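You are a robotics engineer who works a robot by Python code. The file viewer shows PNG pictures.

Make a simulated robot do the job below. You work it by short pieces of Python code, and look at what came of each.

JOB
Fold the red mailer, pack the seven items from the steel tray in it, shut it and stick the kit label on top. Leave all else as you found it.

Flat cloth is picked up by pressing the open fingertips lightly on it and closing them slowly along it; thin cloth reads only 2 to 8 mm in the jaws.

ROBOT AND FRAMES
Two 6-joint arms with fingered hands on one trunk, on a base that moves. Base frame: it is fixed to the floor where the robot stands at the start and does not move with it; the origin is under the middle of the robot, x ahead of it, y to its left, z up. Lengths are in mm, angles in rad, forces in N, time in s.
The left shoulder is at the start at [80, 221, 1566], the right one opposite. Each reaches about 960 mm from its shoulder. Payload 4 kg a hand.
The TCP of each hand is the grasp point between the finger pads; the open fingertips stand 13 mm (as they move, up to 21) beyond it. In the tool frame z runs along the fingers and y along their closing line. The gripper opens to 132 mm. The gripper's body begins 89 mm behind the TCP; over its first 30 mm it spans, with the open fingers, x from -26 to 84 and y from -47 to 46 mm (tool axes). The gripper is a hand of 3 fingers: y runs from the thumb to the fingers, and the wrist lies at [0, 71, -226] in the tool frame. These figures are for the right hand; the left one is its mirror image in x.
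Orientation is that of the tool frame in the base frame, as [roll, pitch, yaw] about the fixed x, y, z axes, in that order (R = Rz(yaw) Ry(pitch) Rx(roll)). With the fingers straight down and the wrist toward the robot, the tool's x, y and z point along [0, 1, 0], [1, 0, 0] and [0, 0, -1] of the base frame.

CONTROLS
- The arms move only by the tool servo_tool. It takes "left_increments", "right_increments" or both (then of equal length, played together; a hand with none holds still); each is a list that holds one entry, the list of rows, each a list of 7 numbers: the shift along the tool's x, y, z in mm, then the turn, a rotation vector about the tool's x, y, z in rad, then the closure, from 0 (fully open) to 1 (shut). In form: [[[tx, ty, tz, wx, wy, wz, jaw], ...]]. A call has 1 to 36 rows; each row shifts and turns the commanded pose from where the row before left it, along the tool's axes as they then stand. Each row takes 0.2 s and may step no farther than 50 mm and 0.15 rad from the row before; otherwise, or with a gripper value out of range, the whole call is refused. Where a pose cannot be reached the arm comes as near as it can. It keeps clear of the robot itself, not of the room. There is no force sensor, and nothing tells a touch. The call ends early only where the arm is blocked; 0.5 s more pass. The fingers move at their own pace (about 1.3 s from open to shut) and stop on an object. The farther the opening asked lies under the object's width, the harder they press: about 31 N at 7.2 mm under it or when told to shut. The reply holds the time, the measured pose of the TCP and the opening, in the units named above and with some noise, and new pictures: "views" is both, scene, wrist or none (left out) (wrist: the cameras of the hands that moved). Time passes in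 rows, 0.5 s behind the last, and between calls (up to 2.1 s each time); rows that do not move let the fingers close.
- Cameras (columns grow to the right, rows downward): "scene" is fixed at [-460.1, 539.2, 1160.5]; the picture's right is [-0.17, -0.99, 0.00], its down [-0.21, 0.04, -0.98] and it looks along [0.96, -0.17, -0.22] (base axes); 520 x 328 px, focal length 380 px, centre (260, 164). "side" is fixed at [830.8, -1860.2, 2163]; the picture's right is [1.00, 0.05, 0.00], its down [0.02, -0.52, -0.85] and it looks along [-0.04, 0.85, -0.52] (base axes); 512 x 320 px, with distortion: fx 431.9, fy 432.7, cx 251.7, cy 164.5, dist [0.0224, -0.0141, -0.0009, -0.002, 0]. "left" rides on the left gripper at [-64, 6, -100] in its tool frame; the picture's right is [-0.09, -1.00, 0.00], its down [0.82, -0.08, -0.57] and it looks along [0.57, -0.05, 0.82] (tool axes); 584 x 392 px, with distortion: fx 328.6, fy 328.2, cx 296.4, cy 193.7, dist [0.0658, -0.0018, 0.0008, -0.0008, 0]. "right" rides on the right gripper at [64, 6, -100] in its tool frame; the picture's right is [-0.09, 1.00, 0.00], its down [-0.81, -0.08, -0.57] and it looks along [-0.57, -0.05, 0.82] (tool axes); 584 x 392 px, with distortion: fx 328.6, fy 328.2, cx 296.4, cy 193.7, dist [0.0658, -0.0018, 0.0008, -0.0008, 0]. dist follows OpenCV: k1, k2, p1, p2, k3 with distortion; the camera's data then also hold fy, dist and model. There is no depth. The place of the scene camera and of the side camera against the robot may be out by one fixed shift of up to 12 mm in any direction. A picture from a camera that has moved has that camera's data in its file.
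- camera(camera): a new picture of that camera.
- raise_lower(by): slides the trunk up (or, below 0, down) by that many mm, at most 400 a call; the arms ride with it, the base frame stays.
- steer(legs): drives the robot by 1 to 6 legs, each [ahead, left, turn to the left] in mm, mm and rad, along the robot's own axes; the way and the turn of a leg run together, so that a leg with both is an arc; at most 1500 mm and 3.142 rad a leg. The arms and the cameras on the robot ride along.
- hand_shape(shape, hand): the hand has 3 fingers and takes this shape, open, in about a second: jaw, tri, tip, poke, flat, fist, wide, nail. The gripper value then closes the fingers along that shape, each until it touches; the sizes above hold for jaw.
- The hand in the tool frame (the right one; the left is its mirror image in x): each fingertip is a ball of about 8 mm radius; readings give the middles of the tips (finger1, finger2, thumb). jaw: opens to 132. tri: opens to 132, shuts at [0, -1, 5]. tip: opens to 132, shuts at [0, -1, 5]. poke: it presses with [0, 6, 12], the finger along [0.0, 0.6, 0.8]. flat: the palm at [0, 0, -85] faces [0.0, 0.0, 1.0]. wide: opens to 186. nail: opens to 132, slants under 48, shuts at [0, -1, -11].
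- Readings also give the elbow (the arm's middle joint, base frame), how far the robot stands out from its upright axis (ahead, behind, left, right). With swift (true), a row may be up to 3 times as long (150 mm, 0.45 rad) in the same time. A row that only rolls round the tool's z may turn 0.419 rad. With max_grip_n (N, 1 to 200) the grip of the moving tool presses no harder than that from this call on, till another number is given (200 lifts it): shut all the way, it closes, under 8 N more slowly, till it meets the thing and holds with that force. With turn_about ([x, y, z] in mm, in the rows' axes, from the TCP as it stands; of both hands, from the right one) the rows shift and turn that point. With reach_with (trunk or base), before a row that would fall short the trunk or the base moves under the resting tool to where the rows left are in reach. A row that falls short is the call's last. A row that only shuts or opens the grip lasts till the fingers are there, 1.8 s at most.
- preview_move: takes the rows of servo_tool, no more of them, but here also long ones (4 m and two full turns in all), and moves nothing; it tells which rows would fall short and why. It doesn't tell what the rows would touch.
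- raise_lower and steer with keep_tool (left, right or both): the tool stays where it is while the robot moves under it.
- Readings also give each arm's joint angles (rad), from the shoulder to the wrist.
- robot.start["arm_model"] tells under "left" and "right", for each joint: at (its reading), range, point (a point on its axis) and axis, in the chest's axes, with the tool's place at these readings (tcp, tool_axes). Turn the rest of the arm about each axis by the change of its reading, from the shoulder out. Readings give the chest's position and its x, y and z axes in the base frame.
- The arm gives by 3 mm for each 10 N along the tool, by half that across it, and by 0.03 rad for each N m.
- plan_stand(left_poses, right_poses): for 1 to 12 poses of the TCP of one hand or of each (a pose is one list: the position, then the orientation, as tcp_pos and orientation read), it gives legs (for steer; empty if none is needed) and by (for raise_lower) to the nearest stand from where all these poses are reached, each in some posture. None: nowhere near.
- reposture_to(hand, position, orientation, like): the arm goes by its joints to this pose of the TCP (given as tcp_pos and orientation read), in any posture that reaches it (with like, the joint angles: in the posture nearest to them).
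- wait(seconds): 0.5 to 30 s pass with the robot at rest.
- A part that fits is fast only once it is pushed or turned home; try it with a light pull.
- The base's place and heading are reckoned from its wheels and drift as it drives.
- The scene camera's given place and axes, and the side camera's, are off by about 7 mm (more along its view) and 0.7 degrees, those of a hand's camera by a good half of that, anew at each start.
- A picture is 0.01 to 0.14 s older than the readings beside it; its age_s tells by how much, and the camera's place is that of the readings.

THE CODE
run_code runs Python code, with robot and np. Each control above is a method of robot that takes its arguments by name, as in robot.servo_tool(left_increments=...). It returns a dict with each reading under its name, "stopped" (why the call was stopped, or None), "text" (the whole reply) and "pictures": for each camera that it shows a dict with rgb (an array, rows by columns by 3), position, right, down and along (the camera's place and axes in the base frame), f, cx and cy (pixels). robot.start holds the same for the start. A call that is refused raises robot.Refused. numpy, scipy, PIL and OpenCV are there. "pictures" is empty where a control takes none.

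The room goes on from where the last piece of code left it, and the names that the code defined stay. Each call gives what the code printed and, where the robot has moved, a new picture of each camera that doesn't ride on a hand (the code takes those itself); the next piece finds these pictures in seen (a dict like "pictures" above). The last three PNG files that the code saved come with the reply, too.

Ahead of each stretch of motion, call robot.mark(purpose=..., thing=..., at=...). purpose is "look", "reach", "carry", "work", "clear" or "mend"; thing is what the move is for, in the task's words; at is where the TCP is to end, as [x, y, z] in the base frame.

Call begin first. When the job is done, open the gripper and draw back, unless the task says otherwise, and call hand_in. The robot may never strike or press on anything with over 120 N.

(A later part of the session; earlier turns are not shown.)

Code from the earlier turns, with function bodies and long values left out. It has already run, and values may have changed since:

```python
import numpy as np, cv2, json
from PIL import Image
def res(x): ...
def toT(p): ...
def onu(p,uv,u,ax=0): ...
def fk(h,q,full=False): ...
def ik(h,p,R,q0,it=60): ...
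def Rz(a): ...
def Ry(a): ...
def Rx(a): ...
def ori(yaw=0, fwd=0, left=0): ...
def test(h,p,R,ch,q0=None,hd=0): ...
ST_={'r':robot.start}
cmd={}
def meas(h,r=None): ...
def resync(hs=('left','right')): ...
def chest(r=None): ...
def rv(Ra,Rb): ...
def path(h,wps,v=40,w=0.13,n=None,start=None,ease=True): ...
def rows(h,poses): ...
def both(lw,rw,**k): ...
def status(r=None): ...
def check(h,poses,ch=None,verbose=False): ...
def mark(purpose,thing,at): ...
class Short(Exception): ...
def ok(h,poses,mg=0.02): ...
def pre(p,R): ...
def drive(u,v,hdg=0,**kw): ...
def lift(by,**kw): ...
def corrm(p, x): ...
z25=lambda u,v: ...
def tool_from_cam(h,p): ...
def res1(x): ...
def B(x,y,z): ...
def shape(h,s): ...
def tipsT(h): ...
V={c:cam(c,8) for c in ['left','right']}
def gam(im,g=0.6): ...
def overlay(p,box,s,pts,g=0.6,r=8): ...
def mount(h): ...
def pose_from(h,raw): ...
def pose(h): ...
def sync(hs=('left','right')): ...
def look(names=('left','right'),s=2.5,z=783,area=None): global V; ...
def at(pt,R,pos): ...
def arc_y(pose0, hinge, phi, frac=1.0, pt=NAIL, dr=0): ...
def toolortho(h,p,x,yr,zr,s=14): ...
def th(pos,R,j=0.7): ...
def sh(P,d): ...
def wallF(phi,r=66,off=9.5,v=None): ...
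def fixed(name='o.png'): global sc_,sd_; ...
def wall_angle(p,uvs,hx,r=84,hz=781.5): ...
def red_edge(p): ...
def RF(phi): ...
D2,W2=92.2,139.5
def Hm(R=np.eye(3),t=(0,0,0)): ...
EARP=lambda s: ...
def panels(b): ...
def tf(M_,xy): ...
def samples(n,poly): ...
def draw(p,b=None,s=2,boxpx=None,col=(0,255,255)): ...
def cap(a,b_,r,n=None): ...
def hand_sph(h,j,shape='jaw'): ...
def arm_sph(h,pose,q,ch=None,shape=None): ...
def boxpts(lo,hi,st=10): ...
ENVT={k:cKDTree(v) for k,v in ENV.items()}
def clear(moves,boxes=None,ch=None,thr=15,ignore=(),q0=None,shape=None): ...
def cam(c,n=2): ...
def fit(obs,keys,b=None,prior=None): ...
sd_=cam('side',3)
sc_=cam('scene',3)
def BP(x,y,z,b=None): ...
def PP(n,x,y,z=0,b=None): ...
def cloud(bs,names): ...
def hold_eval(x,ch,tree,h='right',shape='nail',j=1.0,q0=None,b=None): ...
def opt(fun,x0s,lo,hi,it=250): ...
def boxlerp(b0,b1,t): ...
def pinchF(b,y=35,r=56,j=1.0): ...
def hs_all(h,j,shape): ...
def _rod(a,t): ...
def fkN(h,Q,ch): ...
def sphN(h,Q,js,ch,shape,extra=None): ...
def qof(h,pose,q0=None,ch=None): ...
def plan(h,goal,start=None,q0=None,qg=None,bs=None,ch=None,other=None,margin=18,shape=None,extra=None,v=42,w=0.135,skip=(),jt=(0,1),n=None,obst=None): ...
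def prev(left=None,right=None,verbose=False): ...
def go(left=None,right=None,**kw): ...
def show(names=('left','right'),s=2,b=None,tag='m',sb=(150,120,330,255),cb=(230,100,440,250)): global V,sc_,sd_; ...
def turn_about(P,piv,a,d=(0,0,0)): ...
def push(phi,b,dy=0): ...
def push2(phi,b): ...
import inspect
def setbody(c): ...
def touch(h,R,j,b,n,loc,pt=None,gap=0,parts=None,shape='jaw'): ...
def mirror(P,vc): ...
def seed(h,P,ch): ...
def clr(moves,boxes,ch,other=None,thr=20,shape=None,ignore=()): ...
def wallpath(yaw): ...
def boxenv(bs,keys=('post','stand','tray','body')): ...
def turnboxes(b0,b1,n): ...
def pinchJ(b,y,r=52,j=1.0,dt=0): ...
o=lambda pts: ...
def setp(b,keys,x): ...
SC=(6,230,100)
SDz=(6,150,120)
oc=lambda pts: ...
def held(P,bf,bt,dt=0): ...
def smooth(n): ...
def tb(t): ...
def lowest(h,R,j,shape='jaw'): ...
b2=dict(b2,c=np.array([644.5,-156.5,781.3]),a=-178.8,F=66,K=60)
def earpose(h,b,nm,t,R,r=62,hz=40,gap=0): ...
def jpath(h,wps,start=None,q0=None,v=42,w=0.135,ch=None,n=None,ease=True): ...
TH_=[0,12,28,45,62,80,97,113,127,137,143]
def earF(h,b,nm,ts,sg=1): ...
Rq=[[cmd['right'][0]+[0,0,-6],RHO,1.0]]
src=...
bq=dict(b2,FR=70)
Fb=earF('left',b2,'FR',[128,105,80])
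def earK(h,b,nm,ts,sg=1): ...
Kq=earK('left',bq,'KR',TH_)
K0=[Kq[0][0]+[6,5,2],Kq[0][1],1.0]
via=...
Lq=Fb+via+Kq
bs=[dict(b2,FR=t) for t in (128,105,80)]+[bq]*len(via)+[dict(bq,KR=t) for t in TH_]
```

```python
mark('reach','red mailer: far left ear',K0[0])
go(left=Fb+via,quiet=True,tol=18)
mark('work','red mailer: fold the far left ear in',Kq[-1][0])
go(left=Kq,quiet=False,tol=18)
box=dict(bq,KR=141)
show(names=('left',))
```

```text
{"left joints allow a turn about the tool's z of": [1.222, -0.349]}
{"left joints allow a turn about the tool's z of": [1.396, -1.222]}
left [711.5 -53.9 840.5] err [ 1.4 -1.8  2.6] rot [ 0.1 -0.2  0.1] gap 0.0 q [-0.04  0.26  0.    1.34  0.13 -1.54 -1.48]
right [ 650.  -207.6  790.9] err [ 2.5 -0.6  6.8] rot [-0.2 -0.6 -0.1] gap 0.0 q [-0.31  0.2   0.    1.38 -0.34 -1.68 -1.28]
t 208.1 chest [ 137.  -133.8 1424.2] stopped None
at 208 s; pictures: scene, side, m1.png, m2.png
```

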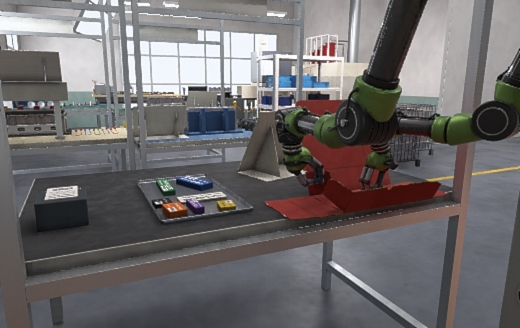

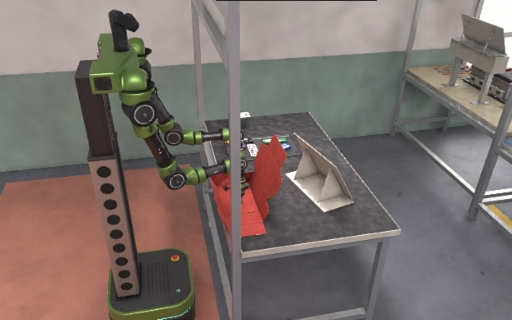

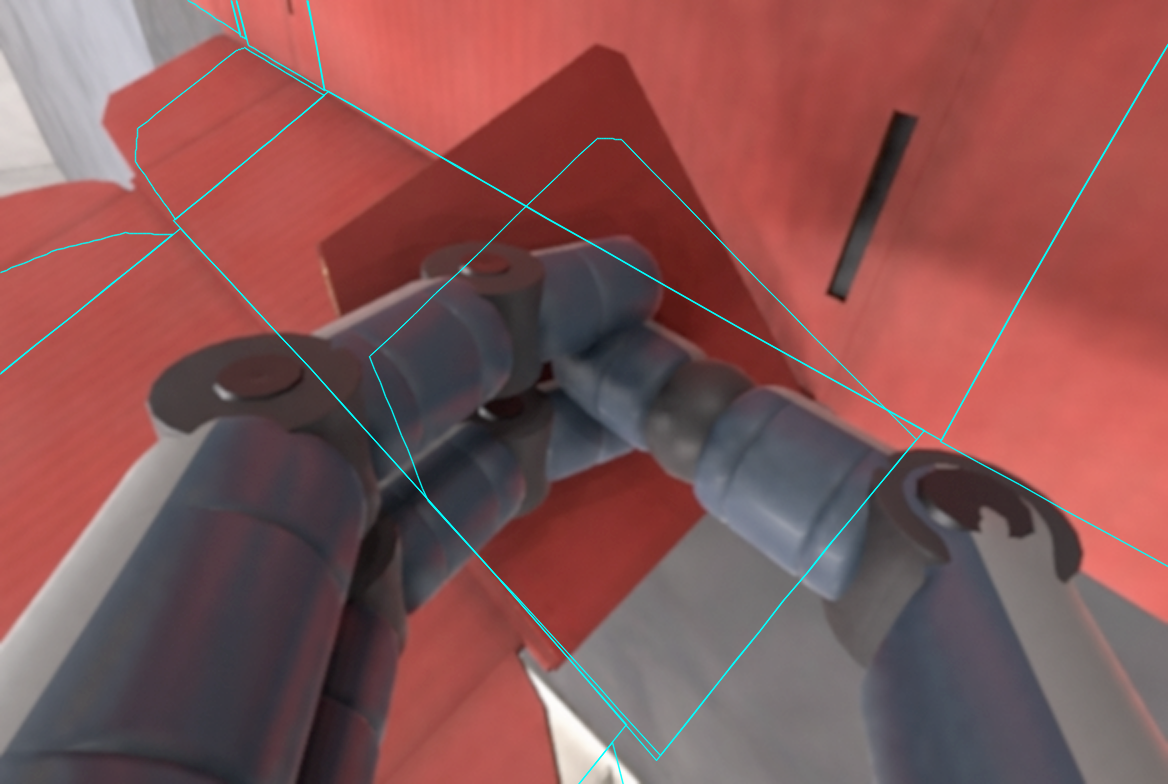

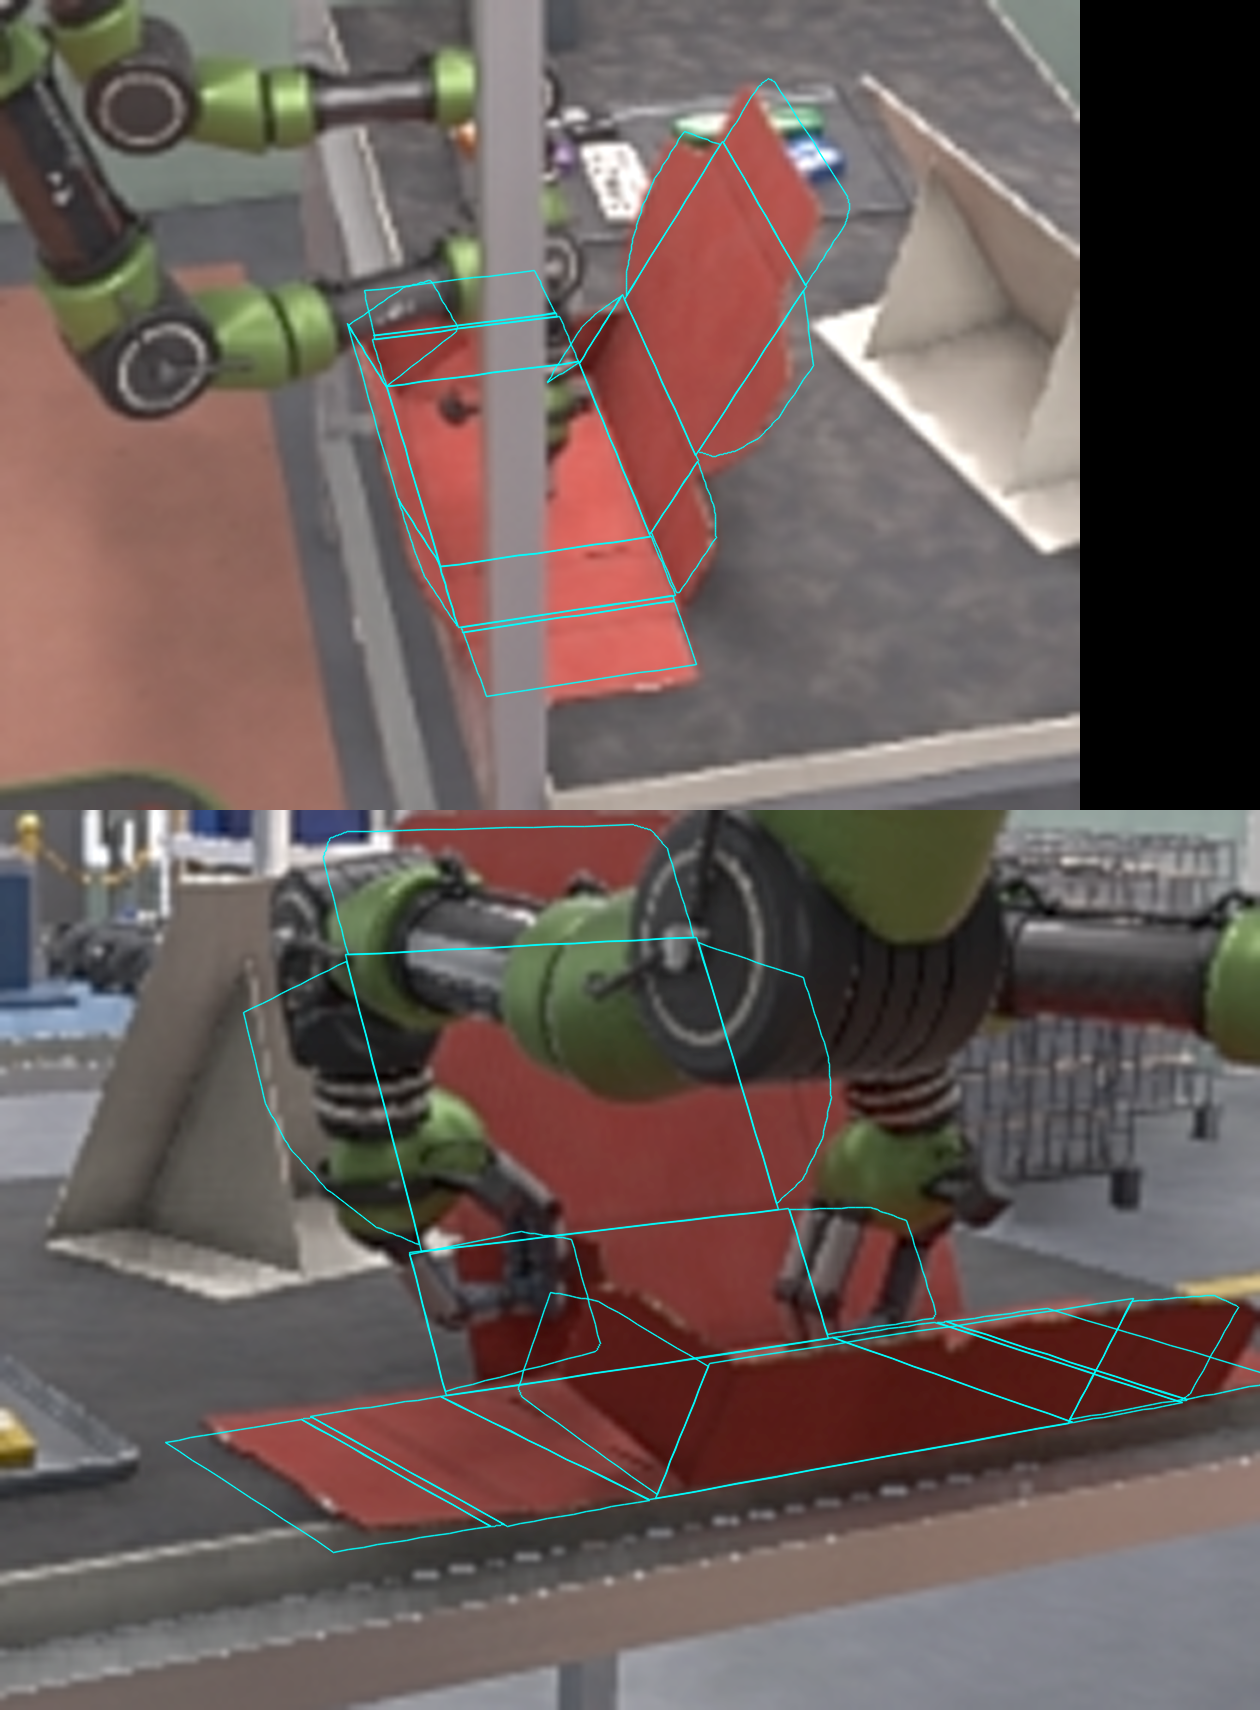

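```python
print(ST_['r']['left_fingertips'],ST_['r']['right_fingertips'])
sK=np.sign(panels(box)['KR'][1][:,1].mean())
V['right']=cam('right')
obs=[(V['left'],2,'base',[(-67,-132.8,1)],[(836,298)]),(V['left'],2,'base',[(-31,-132.8,1)],[(906,115)]),(V['left'],2,'base',[(-67,132.8,1)],[(292,14)]),
 (V['left'],2,'base',[(-D2,-100,1),(-D2,100,1)],[(430,157),(280,68)]),(V['left'],2,'SR',[(0,-92.5,1),(82,-92.5,1)],[(1100,587),(1160,619)]),
 (V['left'],2,'KR',[(85,2.5*sK,-1)],[(625,54)]),(V['left'],2,'KR',[(88.5,6*sK,-1)],[(597,44)]),(V['left'],2,'KR',[(88.5,66*sK,-1)],[(321,243)]),(V['left'],2,'KR',[(0,82*sK,-1)],[(552,672)]),
 (V['left'],2,'KL',[(88.5,-66*sK,1)],[(107,96)]),(sc_,SC,'IR',[(82,86.5,1)],oc([(368,1526)])),(sc_,SC,'IR',[(82,-86.5,1)],oc([(203,1419)])),(sd_,SDz,'IL',[(82,86.5,1)],[(702,678)])]
bn=fit(obs,['u','v','z','a','tx','ty','K','KR'],box)
Image.fromarray(np.vstack([draw(V[c],bn,2) for c in ('left','right')])).save('m1.png')
a=draw(sd_,bn,6,(150,120,330,255)); c=draw(sc_,bn,6,(250,100,460,235))
Image.fromarray(np.vstack([np.pad(a,((0,0),(0,180),(0,0))),c])).save('m2.png')
```

```text
[[-12.1, -0.1, 3.4], [11.9, -3.3, 1.6], [0.5, 0.3, 0.7]] [[12.2, -8.9, -3.4], [-12.4, -11.0, -4.9], [-0.5, 7.0, -3.7]]
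{'u': 649.0, 'v': -177.8, 'z': 780.7, 'a': -180.0, 'tx': -0.3, 'ty': 0.3, 'K': 67.2, 'KR': 121.9} rms px 1.04
at 208 s; pictures: m1.png, m2.png
```

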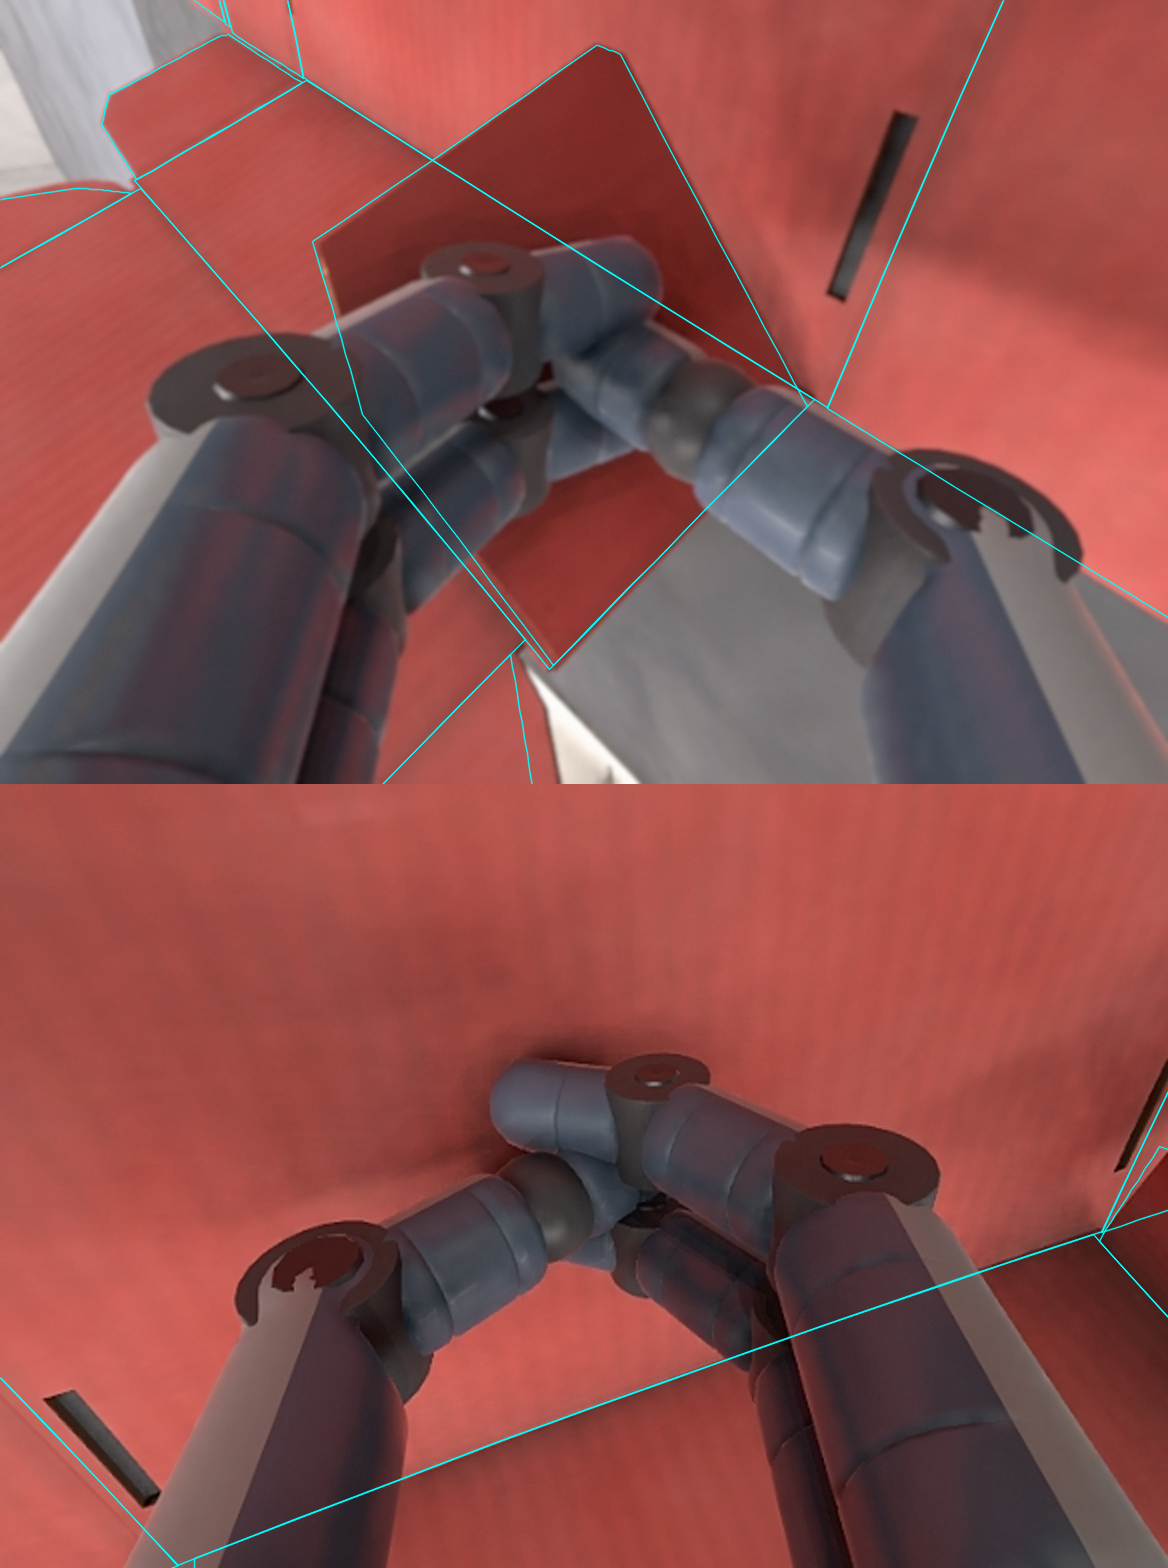

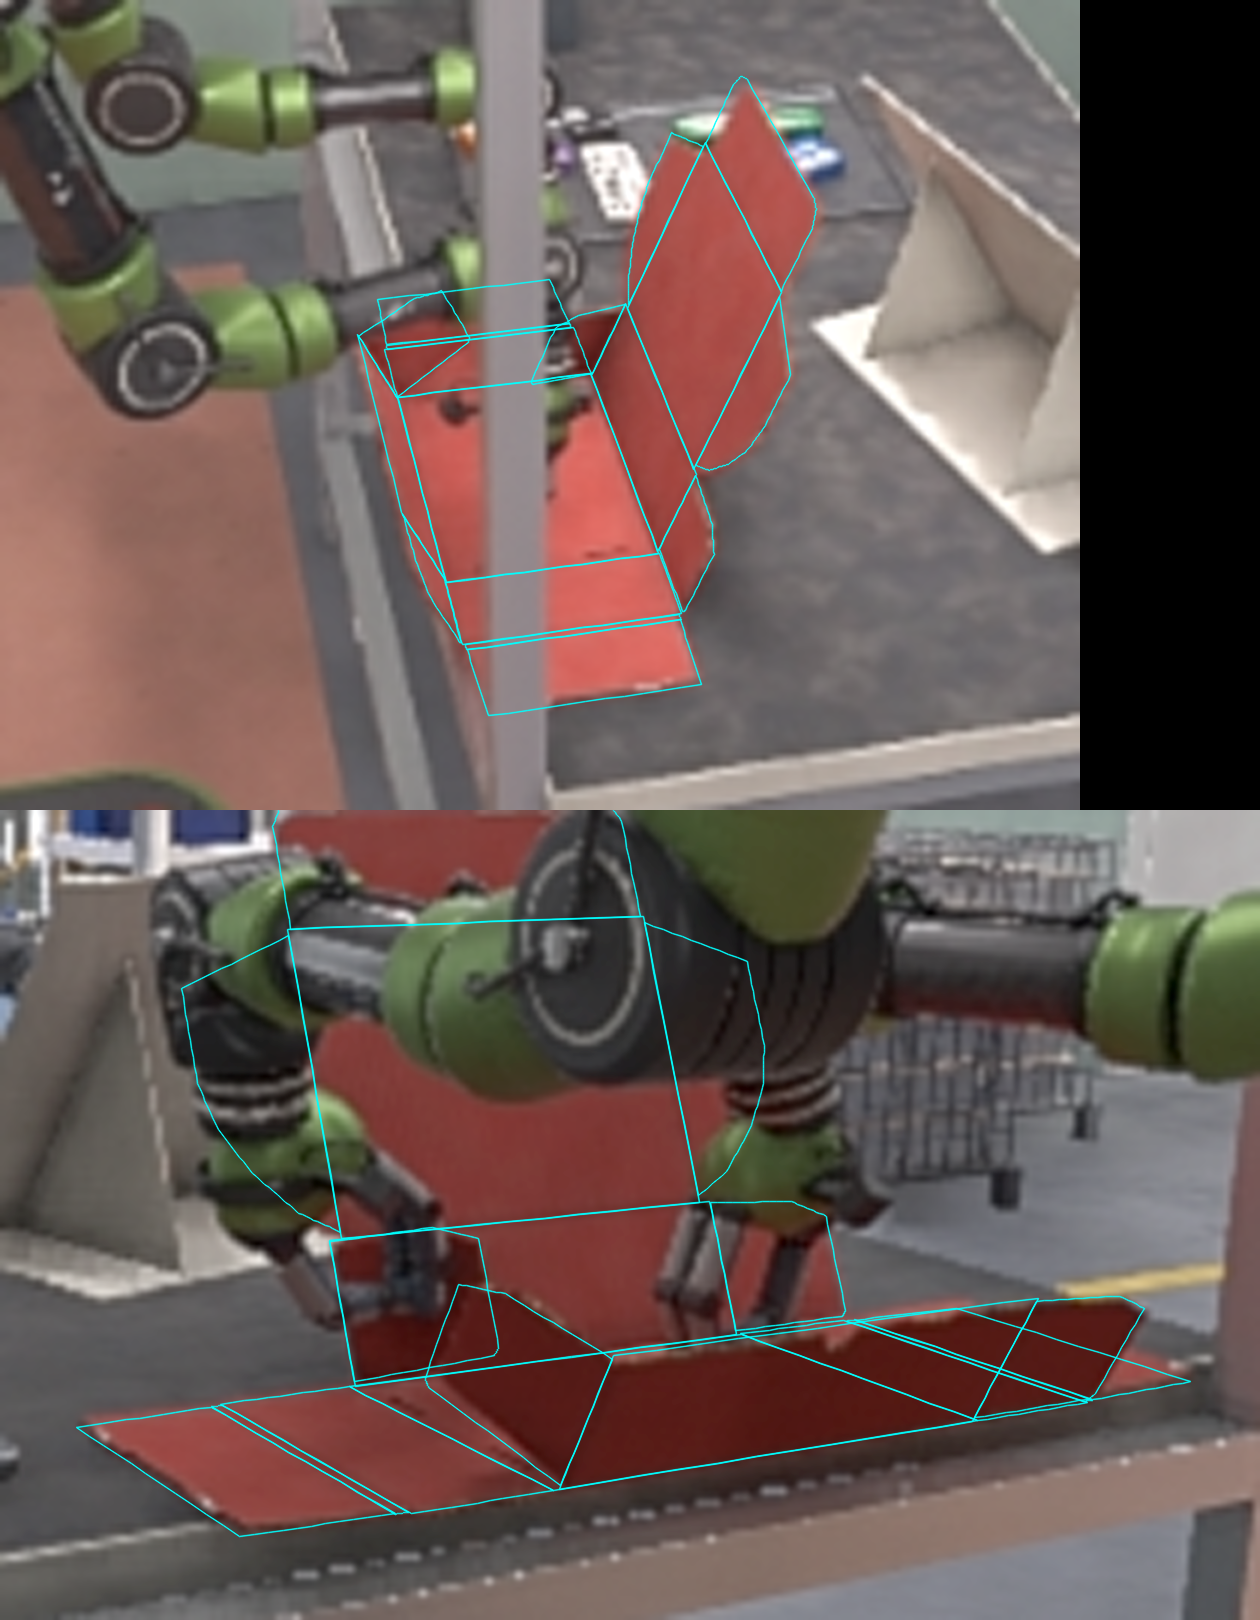

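```python
b4=dict(bn,c=np.array([649,-177.8,781.3]),tx=0.,ty=0.,tilt=np.eye(3),FR=66,F=66)
M_=panels(b4)['KR'][0]; print('tips on ear',((tipsT('left')-M_[:3,3])@M_[:3,:3]).round(1))
Kq2=[earpose('left',b4,'KR',t,ori(-90,np.interp(t,[122,143],[4,5]),-48),r=np.interp(t,[122,143],[55,56]),hz=np.interp(t,[122,143],[38,36])) for t in (122,130,137,143)]
print(cmd['left'][0].round(),[p[0].round().tolist() for p in Kq2])
clear(dict(left=Kq2),[dict(b4,KR=t) for t in (122,130,137,143)],thr=25,ignore=('base',))
```

```text
tips on ear [[ 59.  -35.8 -18.9]
 [ 37.9 -45.  -11.3]
 [ 49.  -43.1 -15.4]]
[710. -52. 838.] [[706.0, -56.0, 841.0], [707.0, -62.0, 839.0], [709.0, -68.0, 837.0], [712.0, -73.0, 836.0]]
r.th-table -2@0 | l.f2tip-KR 1@0 | l.f2-KR 4@0 | l.thtip-KR 7@0 | r.f1-table 10@0 | r.f2-table 10@0 | l.f1tip-KR 11@0 | l.f1-KR 15@0 | l.th-KR 21@3
{'left': ('miss 0.0 margin 0.47', [-0.08, 0.28, 0.0, 1.3, 0.13, -1.5, -1.43])}
at 208 s; pictures: none, as the robot has not moved
```

```python
Kq2=[earpose('left',b4,'KR',t,ori(-90,fw,-48),r=r,hz=38) for t,r,fw in ((120,62,3),(126,68,1),(134,69,0),(140,69,0),(144,69,0))]
print([p[0].round().tolist() for p in Kq2])
mark('work','red mailer: fold the far left ear in',Kq2[-1][0])
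go(left=Kq2,quiet=False,tol=18)
box=dict(b4,KR=142)
print(ST_['r']['left_fingertips'],ST_['r']['right_fingertips'])
show(names=('left','right'))
```

```text
[[700.0, -57.0, 843.0], [697.0, -66.0, 844.0], [700.0, -74.0, 843.0], [703.0, -80.0, 842.0], [706.0, -84.0, 841.0]]
{"left joints allow a turn about the tool's z of": [1.396, -1.222]}
left [706.  -86.2 842.9] err [ 0.5 -2.5  2.1] rot [ 0.2  0.1 -0. ] gap 0.0 q [-0.1   0.3   0.    1.29  0.13 -1.58 -1.46]
right [ 650.  -207.6  790.8] err [ 2.5 -0.6  6.7] rot [-0.2 -0.5 -0.1] gap 0.0 q [-0.31  0.2   0.    1.38 -0.34 -1.68 -1.28]
t 209.6 chest [ 137.2 -133.9 1424.2] stopped None
[[-12.1, -0.1, 3.4], [11.9, -3.0, 1.9], [-0.2, -0.5, -0.5]] [[12.2, -8.9, -3.4], [-12.4, -11.0, -4.9], [-0.5, 7.0, -3.7]]
at 210 s; pictures: scene, side, m1.png, m2.png
```

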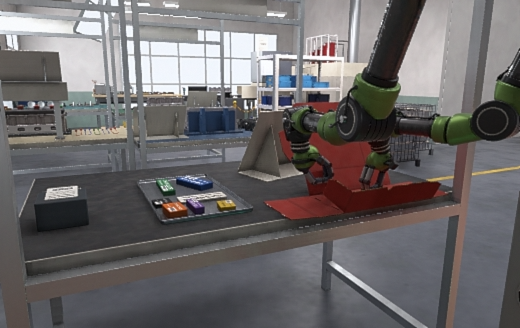

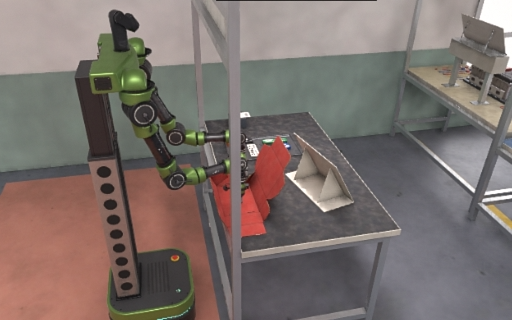

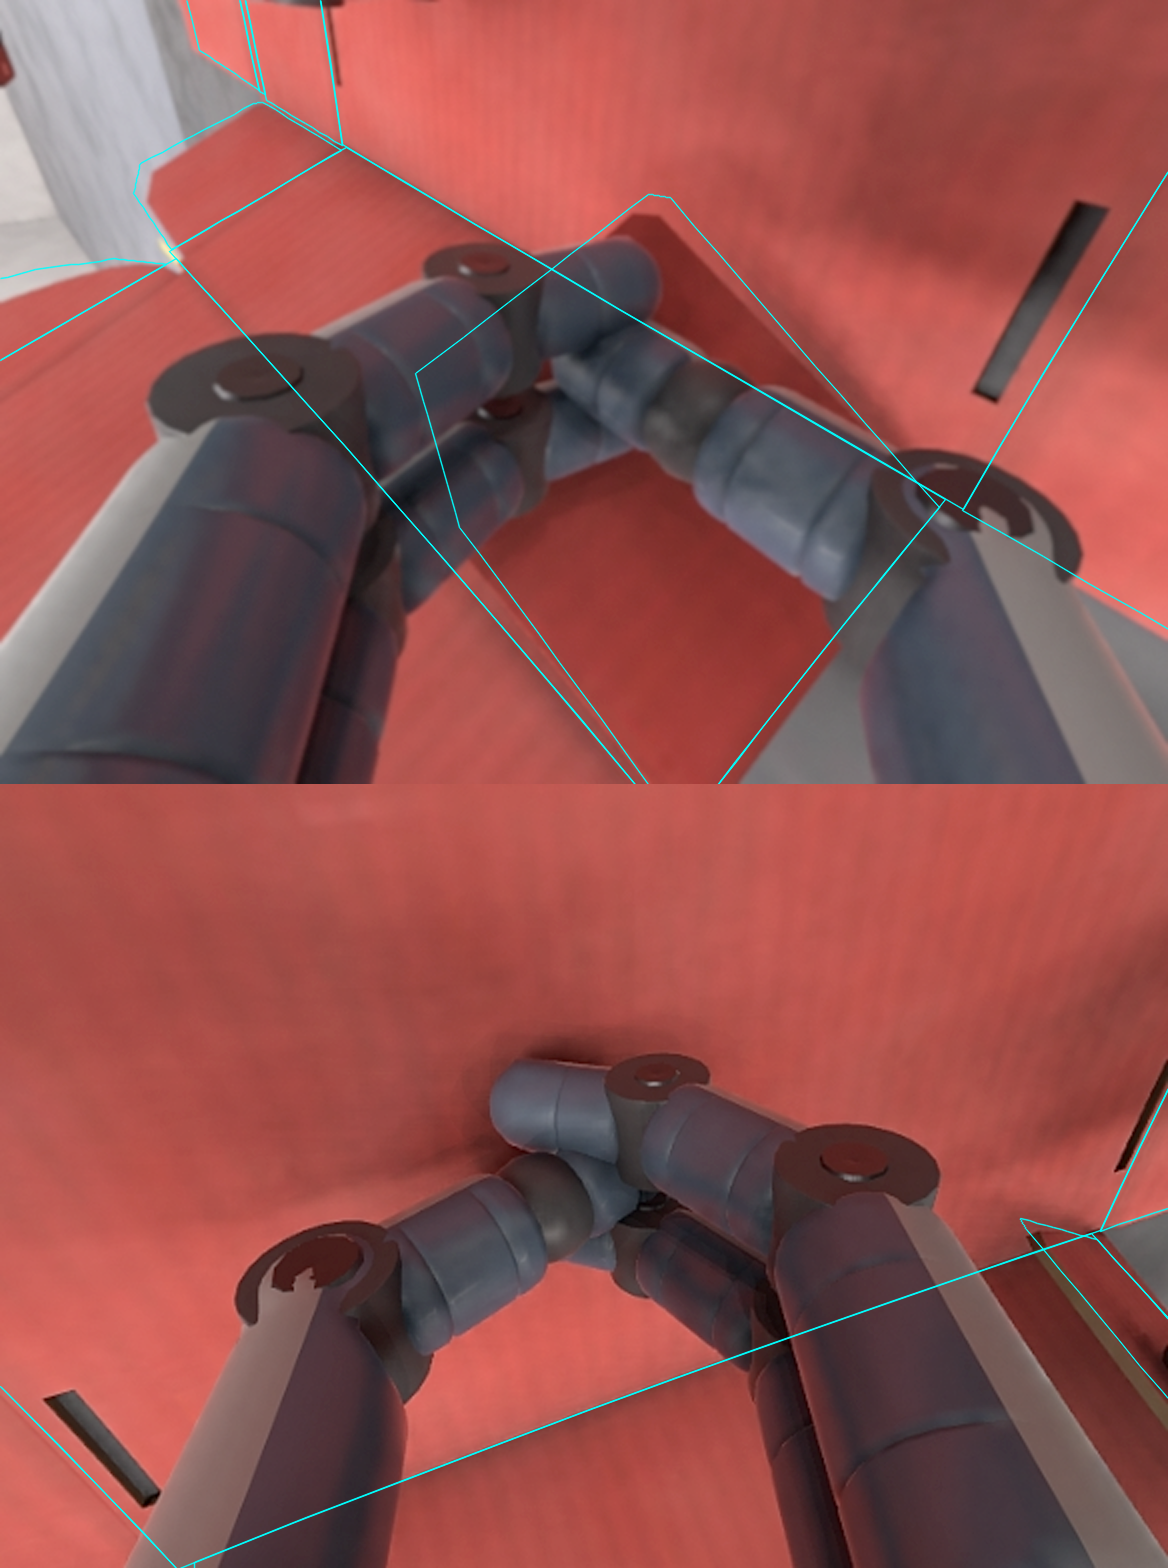

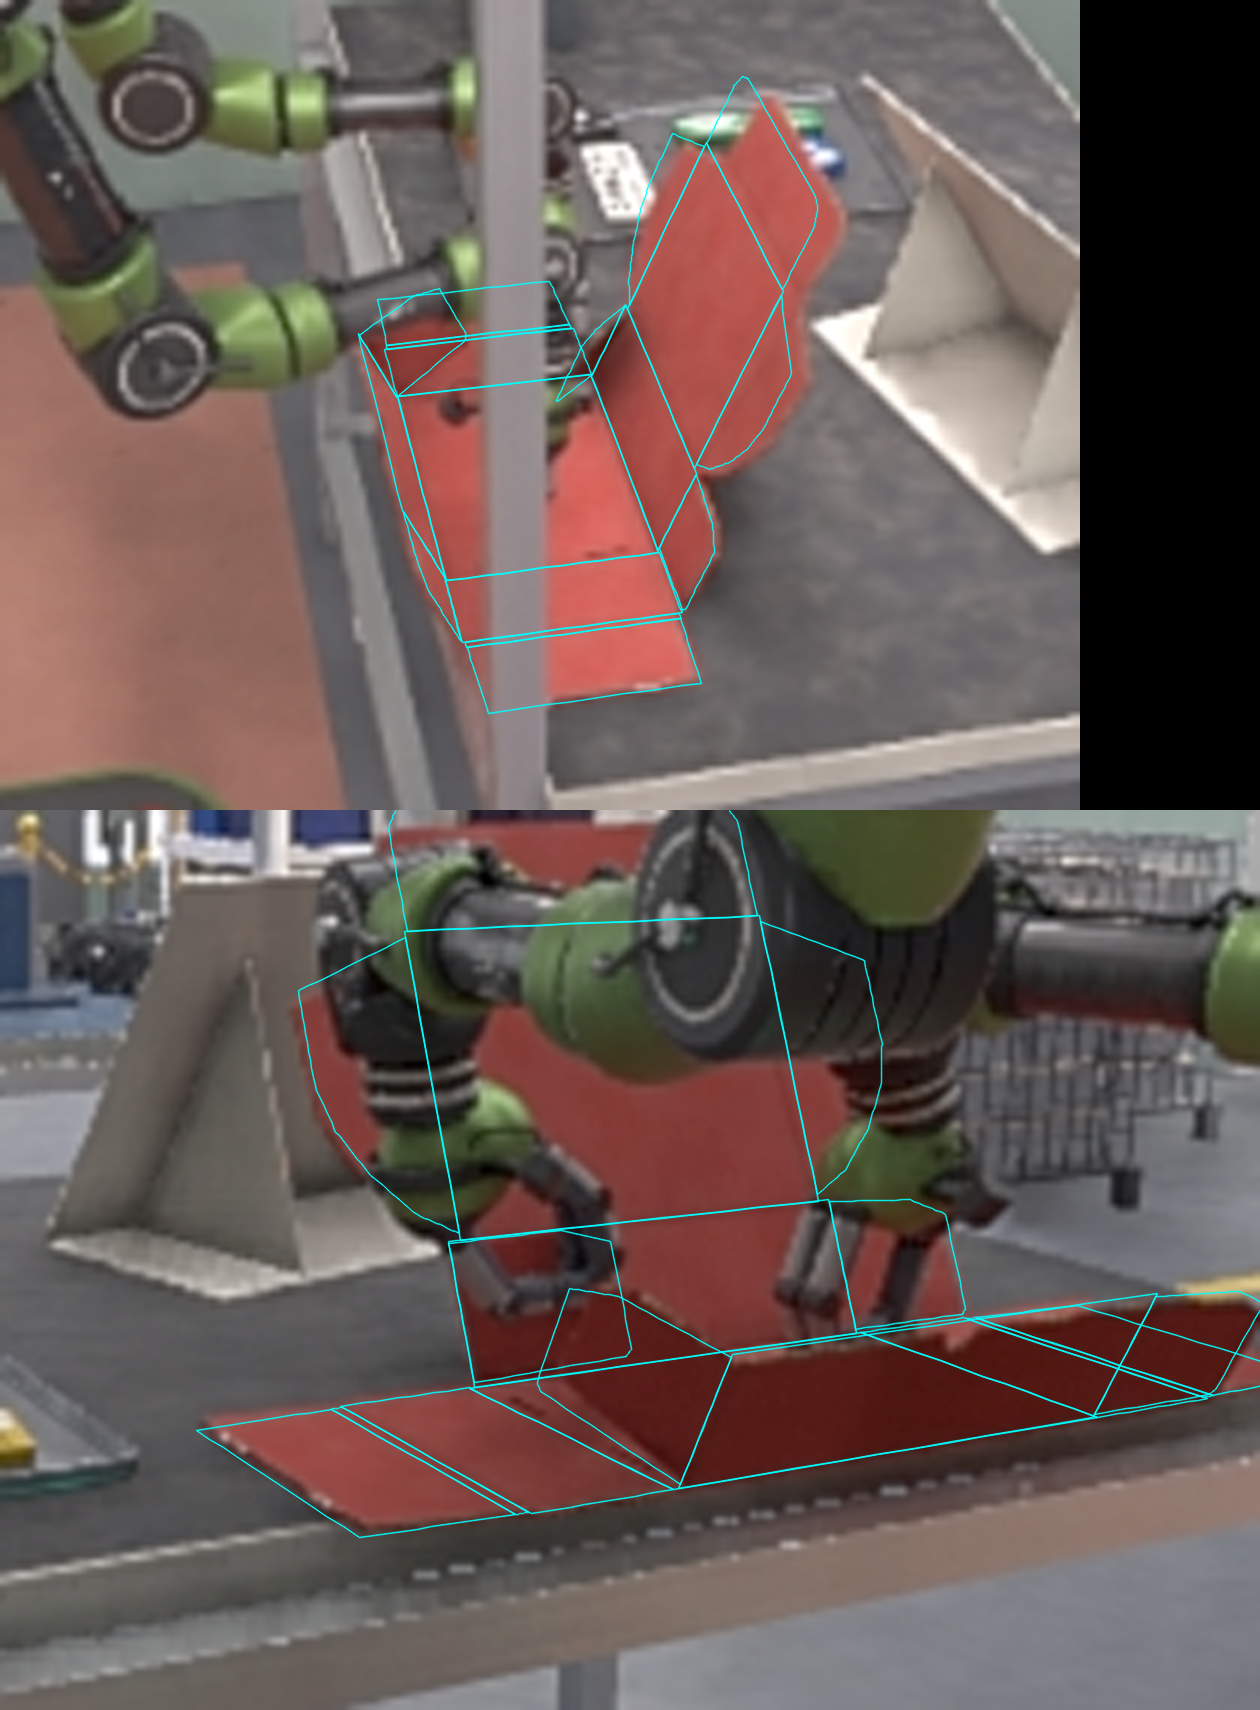

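```python
print(ENVT['bar'].data.min(0),ENVT['bar'].data.max(0),ENVT['post'].data.min(0),ENVT['post'].data.max(0))
b4=dict(b4,K=62,F=66,FR=73,KR=73)
FM=np.array([0,74.5,5.]); FP=('f1tip','f2tip','f1','f2')
def liftpose(h,b,side,S,sg=1,gap=0,dy=0):
    bb=dict(b,**{'S'+side:S}); R=ori(sg*np.interp(S,[0,15,50],[-135,-128,-90]),np.interp(S,[0,40,88],[60,56,40]),sg*np.interp(S,[0,40,88],[0,-4,-6]))
    y=sg*(np.interp(S,[0,15,50,88],[84,78,70,56])+dy); r=np.interp(S,[0,88],[68,66])
    return touch(h,R,0.0,bb,'S'+side,(r,y),pt=FM,gap=gap,parts=FP)
SS=[0,7,16,28,40,52,64,75,86]
def bS(b,side,S): return dict(b,**{'S'+side:S,'F'+side:max(b['F'+side],np.interp(S,[55,90],[73,90])),'K'+side:max(b['K'+side],np.interp(S,[55,90],[73,90]))})
Wq=[liftpose('left',b4,'R',S) for S in SS]
for p in Wq: print(p[0].round(),[(p[0]+p[1]@[x,74.5,5]).round().tolist() for x in (12,-12)],(p[0]+p[1]@[0,-74.5,5]).round())
clear(dict(left=Wq),[bS(b4,'R',S) for S in SS],thr=25,ignore=('base',),q0=dict(left=seed('left',Wq[0],chest())))
```

```text
[ 542. -530.  700.] [588. 800. 747.] [ 542. -578.  600.] [ 588. -530. 1600.]
[587.  82. 801.] [[569.0, 21.0, 761.0], [561.0, 38.0, 746.0]] [618. 135. 844.]
[589.  89. 803.] [[572.0, 25.0, 766.0], [563.0, 41.0, 750.0]] [618. 145. 842.]
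[590.  97. 805.] [[576.0, 29.0, 774.0], [566.0, 43.0, 758.0]] [618. 158. 839.]
[586. 108. 806.] [[580.0, 34.0, 790.0], [568.0, 43.0, 771.0]] [607. 177. 825.]
[580. 107. 810.] [[583.0, 32.0, 810.0], [570.0, 35.0, 790.0]] [592. 181. 813.]
[576.  96. 817.] [[587.0, 22.0, 829.0], [572.0, 20.0, 810.0]] [580. 170. 808.]
[580.  81. 830.] [[592.0, 7.0, 842.0], [576.0, 6.0, 824.0]] [584. 155. 820.]
[585.  65. 839.] [[597.0, -8.0, 850.0], [580.0, -10.0, 834.0]] [588. 139. 828.]
[589.  52. 843.] [[601.0, -22.0, 854.0], [583.0, -24.0, 839.0]] [592. 125. 831.]
l.f1tip-bar -7@0 | l.f2-IR -4@6 | l.f2-sR -2@7 | r.th-table -2@0 | l.f1-bar -1@0 | l.f2tip-sR 0@7 | l.f2tip-IR 0@7 | l.f1-SR 1@7 | l.f1-sR 1@7 | l.f2tip-SR 1@7 | l.f2-SR 1@0 | l.f1tip-SR 3@8 | l.f1-IR 3@7 | l.f1tip-sR 5@8 | l.f2tip-bar 6@0 | l.f1tip-FR 8@8 | l.f1-FR 8@8 | l.f2tip-FR 9@8 | l.f2-FR 9@8 | l.f1tip-IR 10@8 | r.f1-table 10@0 | r.f2-table 10@0 | l.f2-bar 16@0
{'left': ('miss 0.0 margin 0.64', [-0.37, -0.36, 0.0, 1.92, -0.84, -1.31, -0.78])}
at 210 s; pictures: none, as the robot has not moved
```

```python
def liftpose(h,b,side,S,sg=1,gap=0,dy=0):
    bb=dict(b,**{'S'+side:S}); R=ori(sg*np.interp(S,[0,12,62],[-156,-150,-92]),np.interp(S,[0,20,62,88],[70,66,56,45]),sg*np.interp(S,[0,40,88],[0,-3,-6]))
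    y=sg*(np.interp(S,[0,15,62,88],[86,80,76,64])+dy); r=np.interp(S,[0,88],[62,62])
    return touch(h,R,0.0,bb,'S'+side,(r,y),pt=FM,gap=gap,parts=FP)
SS=[0,6,13,20,27,34,41,48,55,62,70,78,86]
Wq=[liftpose('left',b4,'R',S) for S in SS]
for p in Wq[::2]: print(p[0].round(),[(p[0]+p[1]@[x,74.5,5]).round().tolist() for x in (12,-12)],(p[0]+p[1]@[0,-74.5,5]).round())
print([round(np.linalg.norm(rv(a[1],b[1])),3) for a,b in zip(Wq,Wq[1:])])
clear(dict(left=Wq),[bS(b4,'R',S) for S in SS],thr=25,ignore=('base',),q0=dict(left=seed('left',Wq[0],chest())))
Kb=[earpose('left',b4,'KR',t,ori(-90,fw,-46),r=r,hz=38) for t,r,fw in ((130,69,0),(106,66,0),(80,64,2))]
W0=[Wq[0][0]+[0,0,-3],Wq[0][1],0.0]; Wpre=[W0[0]+[-30,0,2],W0[1],0.0]
Aq=jpath('left',[[np.array([640,50,868.]),ori(-110,22,-30),0.7],[np.array([560,68,868.]),ori(-140,55,-8),0.1],Wpre],start=Kb[-1],q0=seed('left',Kb[-1],chest()))
print(len(Aq),[p[0].round().tolist() for p in Aq])
clear(dict(left=Aq+[W0]),[b4],thr=25,ignore=('base',))
```

```text
[582.  54. 829.] [[565.0, 13.0, 768.0], [561.0, 35.0, 759.0]] [609.  84. 891.]
[588.  68. 830.] [[571.0, 18.0, 776.0], [566.0, 38.0, 764.0]] [617. 107. 886.]
[587.  87. 828.] [[574.0, 23.0, 791.0], [566.0, 39.0, 774.0]] [614. 144. 869.]
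[583.  97. 827.] [[576.0, 24.0, 809.0], [566.0, 33.0, 789.0]] [603. 165. 850.]
[575.  92. 826.] [[579.0, 17.0, 828.0], [566.0, 19.0, 807.0]] [586. 166. 830.]
[574.  74. 832.] [[584.0, -0.0, 843.0], [569.0, -1.0, 824.0]] [580. 148. 825.]
[582.  51. 840.] [[592.0, -23.0, 851.0], [576.0, -24.0, 834.0]] [588. 125. 831.]
[0.063, 0.085, 0.152, 0.153, 0.153, 0.152, 0.151, 0.151, 0.151, 0.06, 0.06, 0.06]
r.th-table -2@0 | l.f1-SR 1@12 | l.f2tip-SR 1@0 | l.f2-SR 1@8 | l.f2-sR 1@12 | l.f2-IR 1@11 | l.f1tip-SR 3@12 | l.f2tip-sR 3@12 | l.f2tip-IR 3@11 | l.f1tip-bar 5@0 | l.f1-sR 5@12 | l.f1tip-FR 8@12 | l.f1-FR 8@12 | l.f2tip-FR 8@12 | l.f2-FR 8@12 | l.f1tip-sR 9@12 | l.f1-IR 9@12 | l.f1-bar 10@0 | r.f1-table 10@0 | r.f2-table 10@0 | l.f2tip-bar 14@0 | l.f1tip-IR 15@12 | l.f2-bar 18@0 | l.f1-F 21@12 | l.thtip-IR 23@4
{'left': ('miss 0.0 margin 0.49', [-0.41, -0.41, 0.0, 1.9, -0.94, -1.24, -0.64])}
18 [[702.0, -9.0, 849.0], [694.0, -2.0, 859.0], [685.0, 8.0, 871.0], [672.0, 23.0, 882.0], [649.0, 44.0, 876.0], [622.0, 62.0, 850.0], [596.0, 82.0, 827.0], [577.0, 98.0, 815.0], [565.0, 108.0, 813.0], [558.0, 111.0, 819.0], [555.0, 106.0, 829.0], [555.0, 96.0, 841.0], [556.0, 82.0, 855.0], [561.0, 65.0, 870.0], [561.0, 58.0, 866.0], [556.0, 59.0, 846.0], [552.0, 58.0, 831.0], [552.0, 54.0, 828.0]]
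l.f2-KR -9@0 | l.f2tip-KR -7@1 | l.f1tip-KR -5@0 | l.f1-KR -3@0 | r.th-table -2@0 | l.f1tip-bar 2@18 | l.f2tip-SR 4@18 | l.f2-SR 5@18 | l.f1-bar 7@18 | l.thtip-KR 8@0 | r.f1-table 10@0 | r.f2-table 10@0 | l.f2tip-bar 11@18 | l.f1-SR 13@18 | l.f1tip-SR 14@18 | l.f1tip-IR 15@8 | l.f2-bar 15@18 | l.f1tip-sR 16@18 | l.f1-sR 16@18 | l.thtip-IR 19@7 | l.f1-IR 20@18 | l.f2tip-IR 22@8 | l.f2tip-sR 23@8
{'left': ('miss 0.0 margin 0.45', [-0.43, -0.41, 0.0, 1.39, -2.37, -1.12, -0.24])}
at 210 s; pictures: none, as the robot has not moved
```

```python
def fm(j): return np.array([0,66*(1-j)+8.5,5.])
def byf(pos,R,j): return [at(fm(j),R,pos),R,j]
W0=[Wq[0][0]+[0,0,-1.5],Wq[0][1],0.0]; f0=W0[0]+W0[1]@FM; print(f0)
Aq=path('left',[byf([672,22,846],ori(-100,14,-36),0.85),byf([590,36,836],ori(-128,44,-16),0.35),byf([532,28,800],ori(-150,65,-3),0.0),byf(f0+[-30,0,2],W0[1],0.0)],start=Kb[-1],v=42)
Aq+=path('left',[W0],start=Aq[-1],v=16)
print(len(Aq),[(p[0]+p[1]@fm(p[2])).round().tolist() for p in Aq])
clear(dict(left=Aq[2:]),[b4],thr=25,ignore=('base',))
print(prev(left=Kb+Aq))
```

```text
[562.94  23.67 762.07]
21 [[699.0, -11.0, 848.0], [687.0, 7.0, 847.0], [675.0, 20.0, 846.0], [663.0, 26.0, 847.0], [651.0, 30.0, 847.0], [640.0, 34.0, 847.0], [629.0, 36.0, 846.0], [617.0, 38.0, 845.0], [606.0, 38.0, 842.0], [595.0, 37.0, 838.0], [584.0, 35.0, 833.0], [570.0, 33.0, 828.0], [557.0, 31.0, 822.0], [546.0, 30.0, 816.0], [537.0, 29.0, 809.0], [532.0, 28.0, 801.0], [532.0, 26.0, 780.0], [533.0, 24.0, 764.0], [540.0, 24.0, 764.0], [555.0, 24.0, 763.0], [563.0, 24.0, 762.0]]
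r.th-table -2@0 | l.f2tip-SR 2@18 | l.f1tip-bar 3@18 | l.f2-SR 4@18 | l.f1-bar 8@18 | r.f1-table 10@0 | r.f2-table 10@0 | l.f1tip-SR 12@18 | l.f1-SR 12@18 | l.f2tip-bar 12@17 | l.f1tip-sR 15@18 | l.f1-sR 15@18 | l.f2-bar 17@18 | l.f1tip-IR 18@18 | l.f1-IR 19@18 | l.f2-KR 24@0 | l.f2-sR 24@18
{'left': ('miss 0.0 margin 0.49', [-0.43, -0.41, 0.0, 1.39, -2.37, -1.11, -0.24])}
True
at 210 s; pictures: scene, side
```

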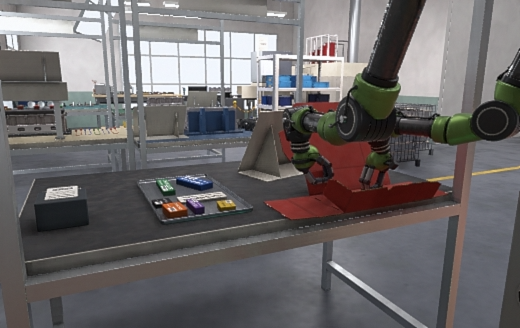

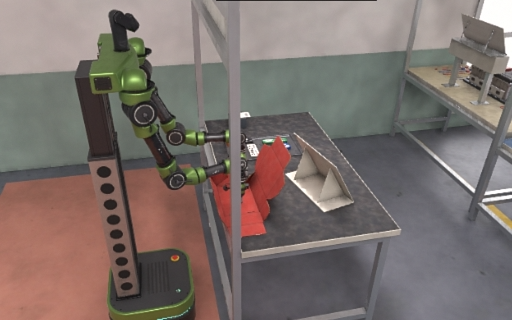

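```python
mark('reach','red mailer: left side wall, under its overhanging edge',W0[0])
go(left=Kb+Aq[:18],quiet=False,tol=18)
box=b4
print(tipsT('left').round(1))
show(names=('left','right'))
```

```text
{"left joints allow a turn about the tool's z of": [0.349, -3.665]}
left [552.   51.8 833.1] err [ 0.4 -2.1  3.4] rot [-0.1 -0.2 -0.1] gap 131.9 q [-0.56 -0.48  0.    1.45 -2.27 -1.2  -0.3 ]
right [ 649.9 -207.4  790.8] err [ 2.4 -0.5  6.7] rot [-0.2 -0.6 -0. ] gap 0.0 q [-0.31  0.2   0.    1.38 -0.34 -1.67 -1.28]
t 214.3 chest [ 135.8 -134.4 1423.6] stopped None
[[534.2  33.3 763.7]
 [536.7  10.  771.5]
 [579.3  81.9 895.8]]
at 214 s; pictures: scene, side, m1.png, m2.png
```

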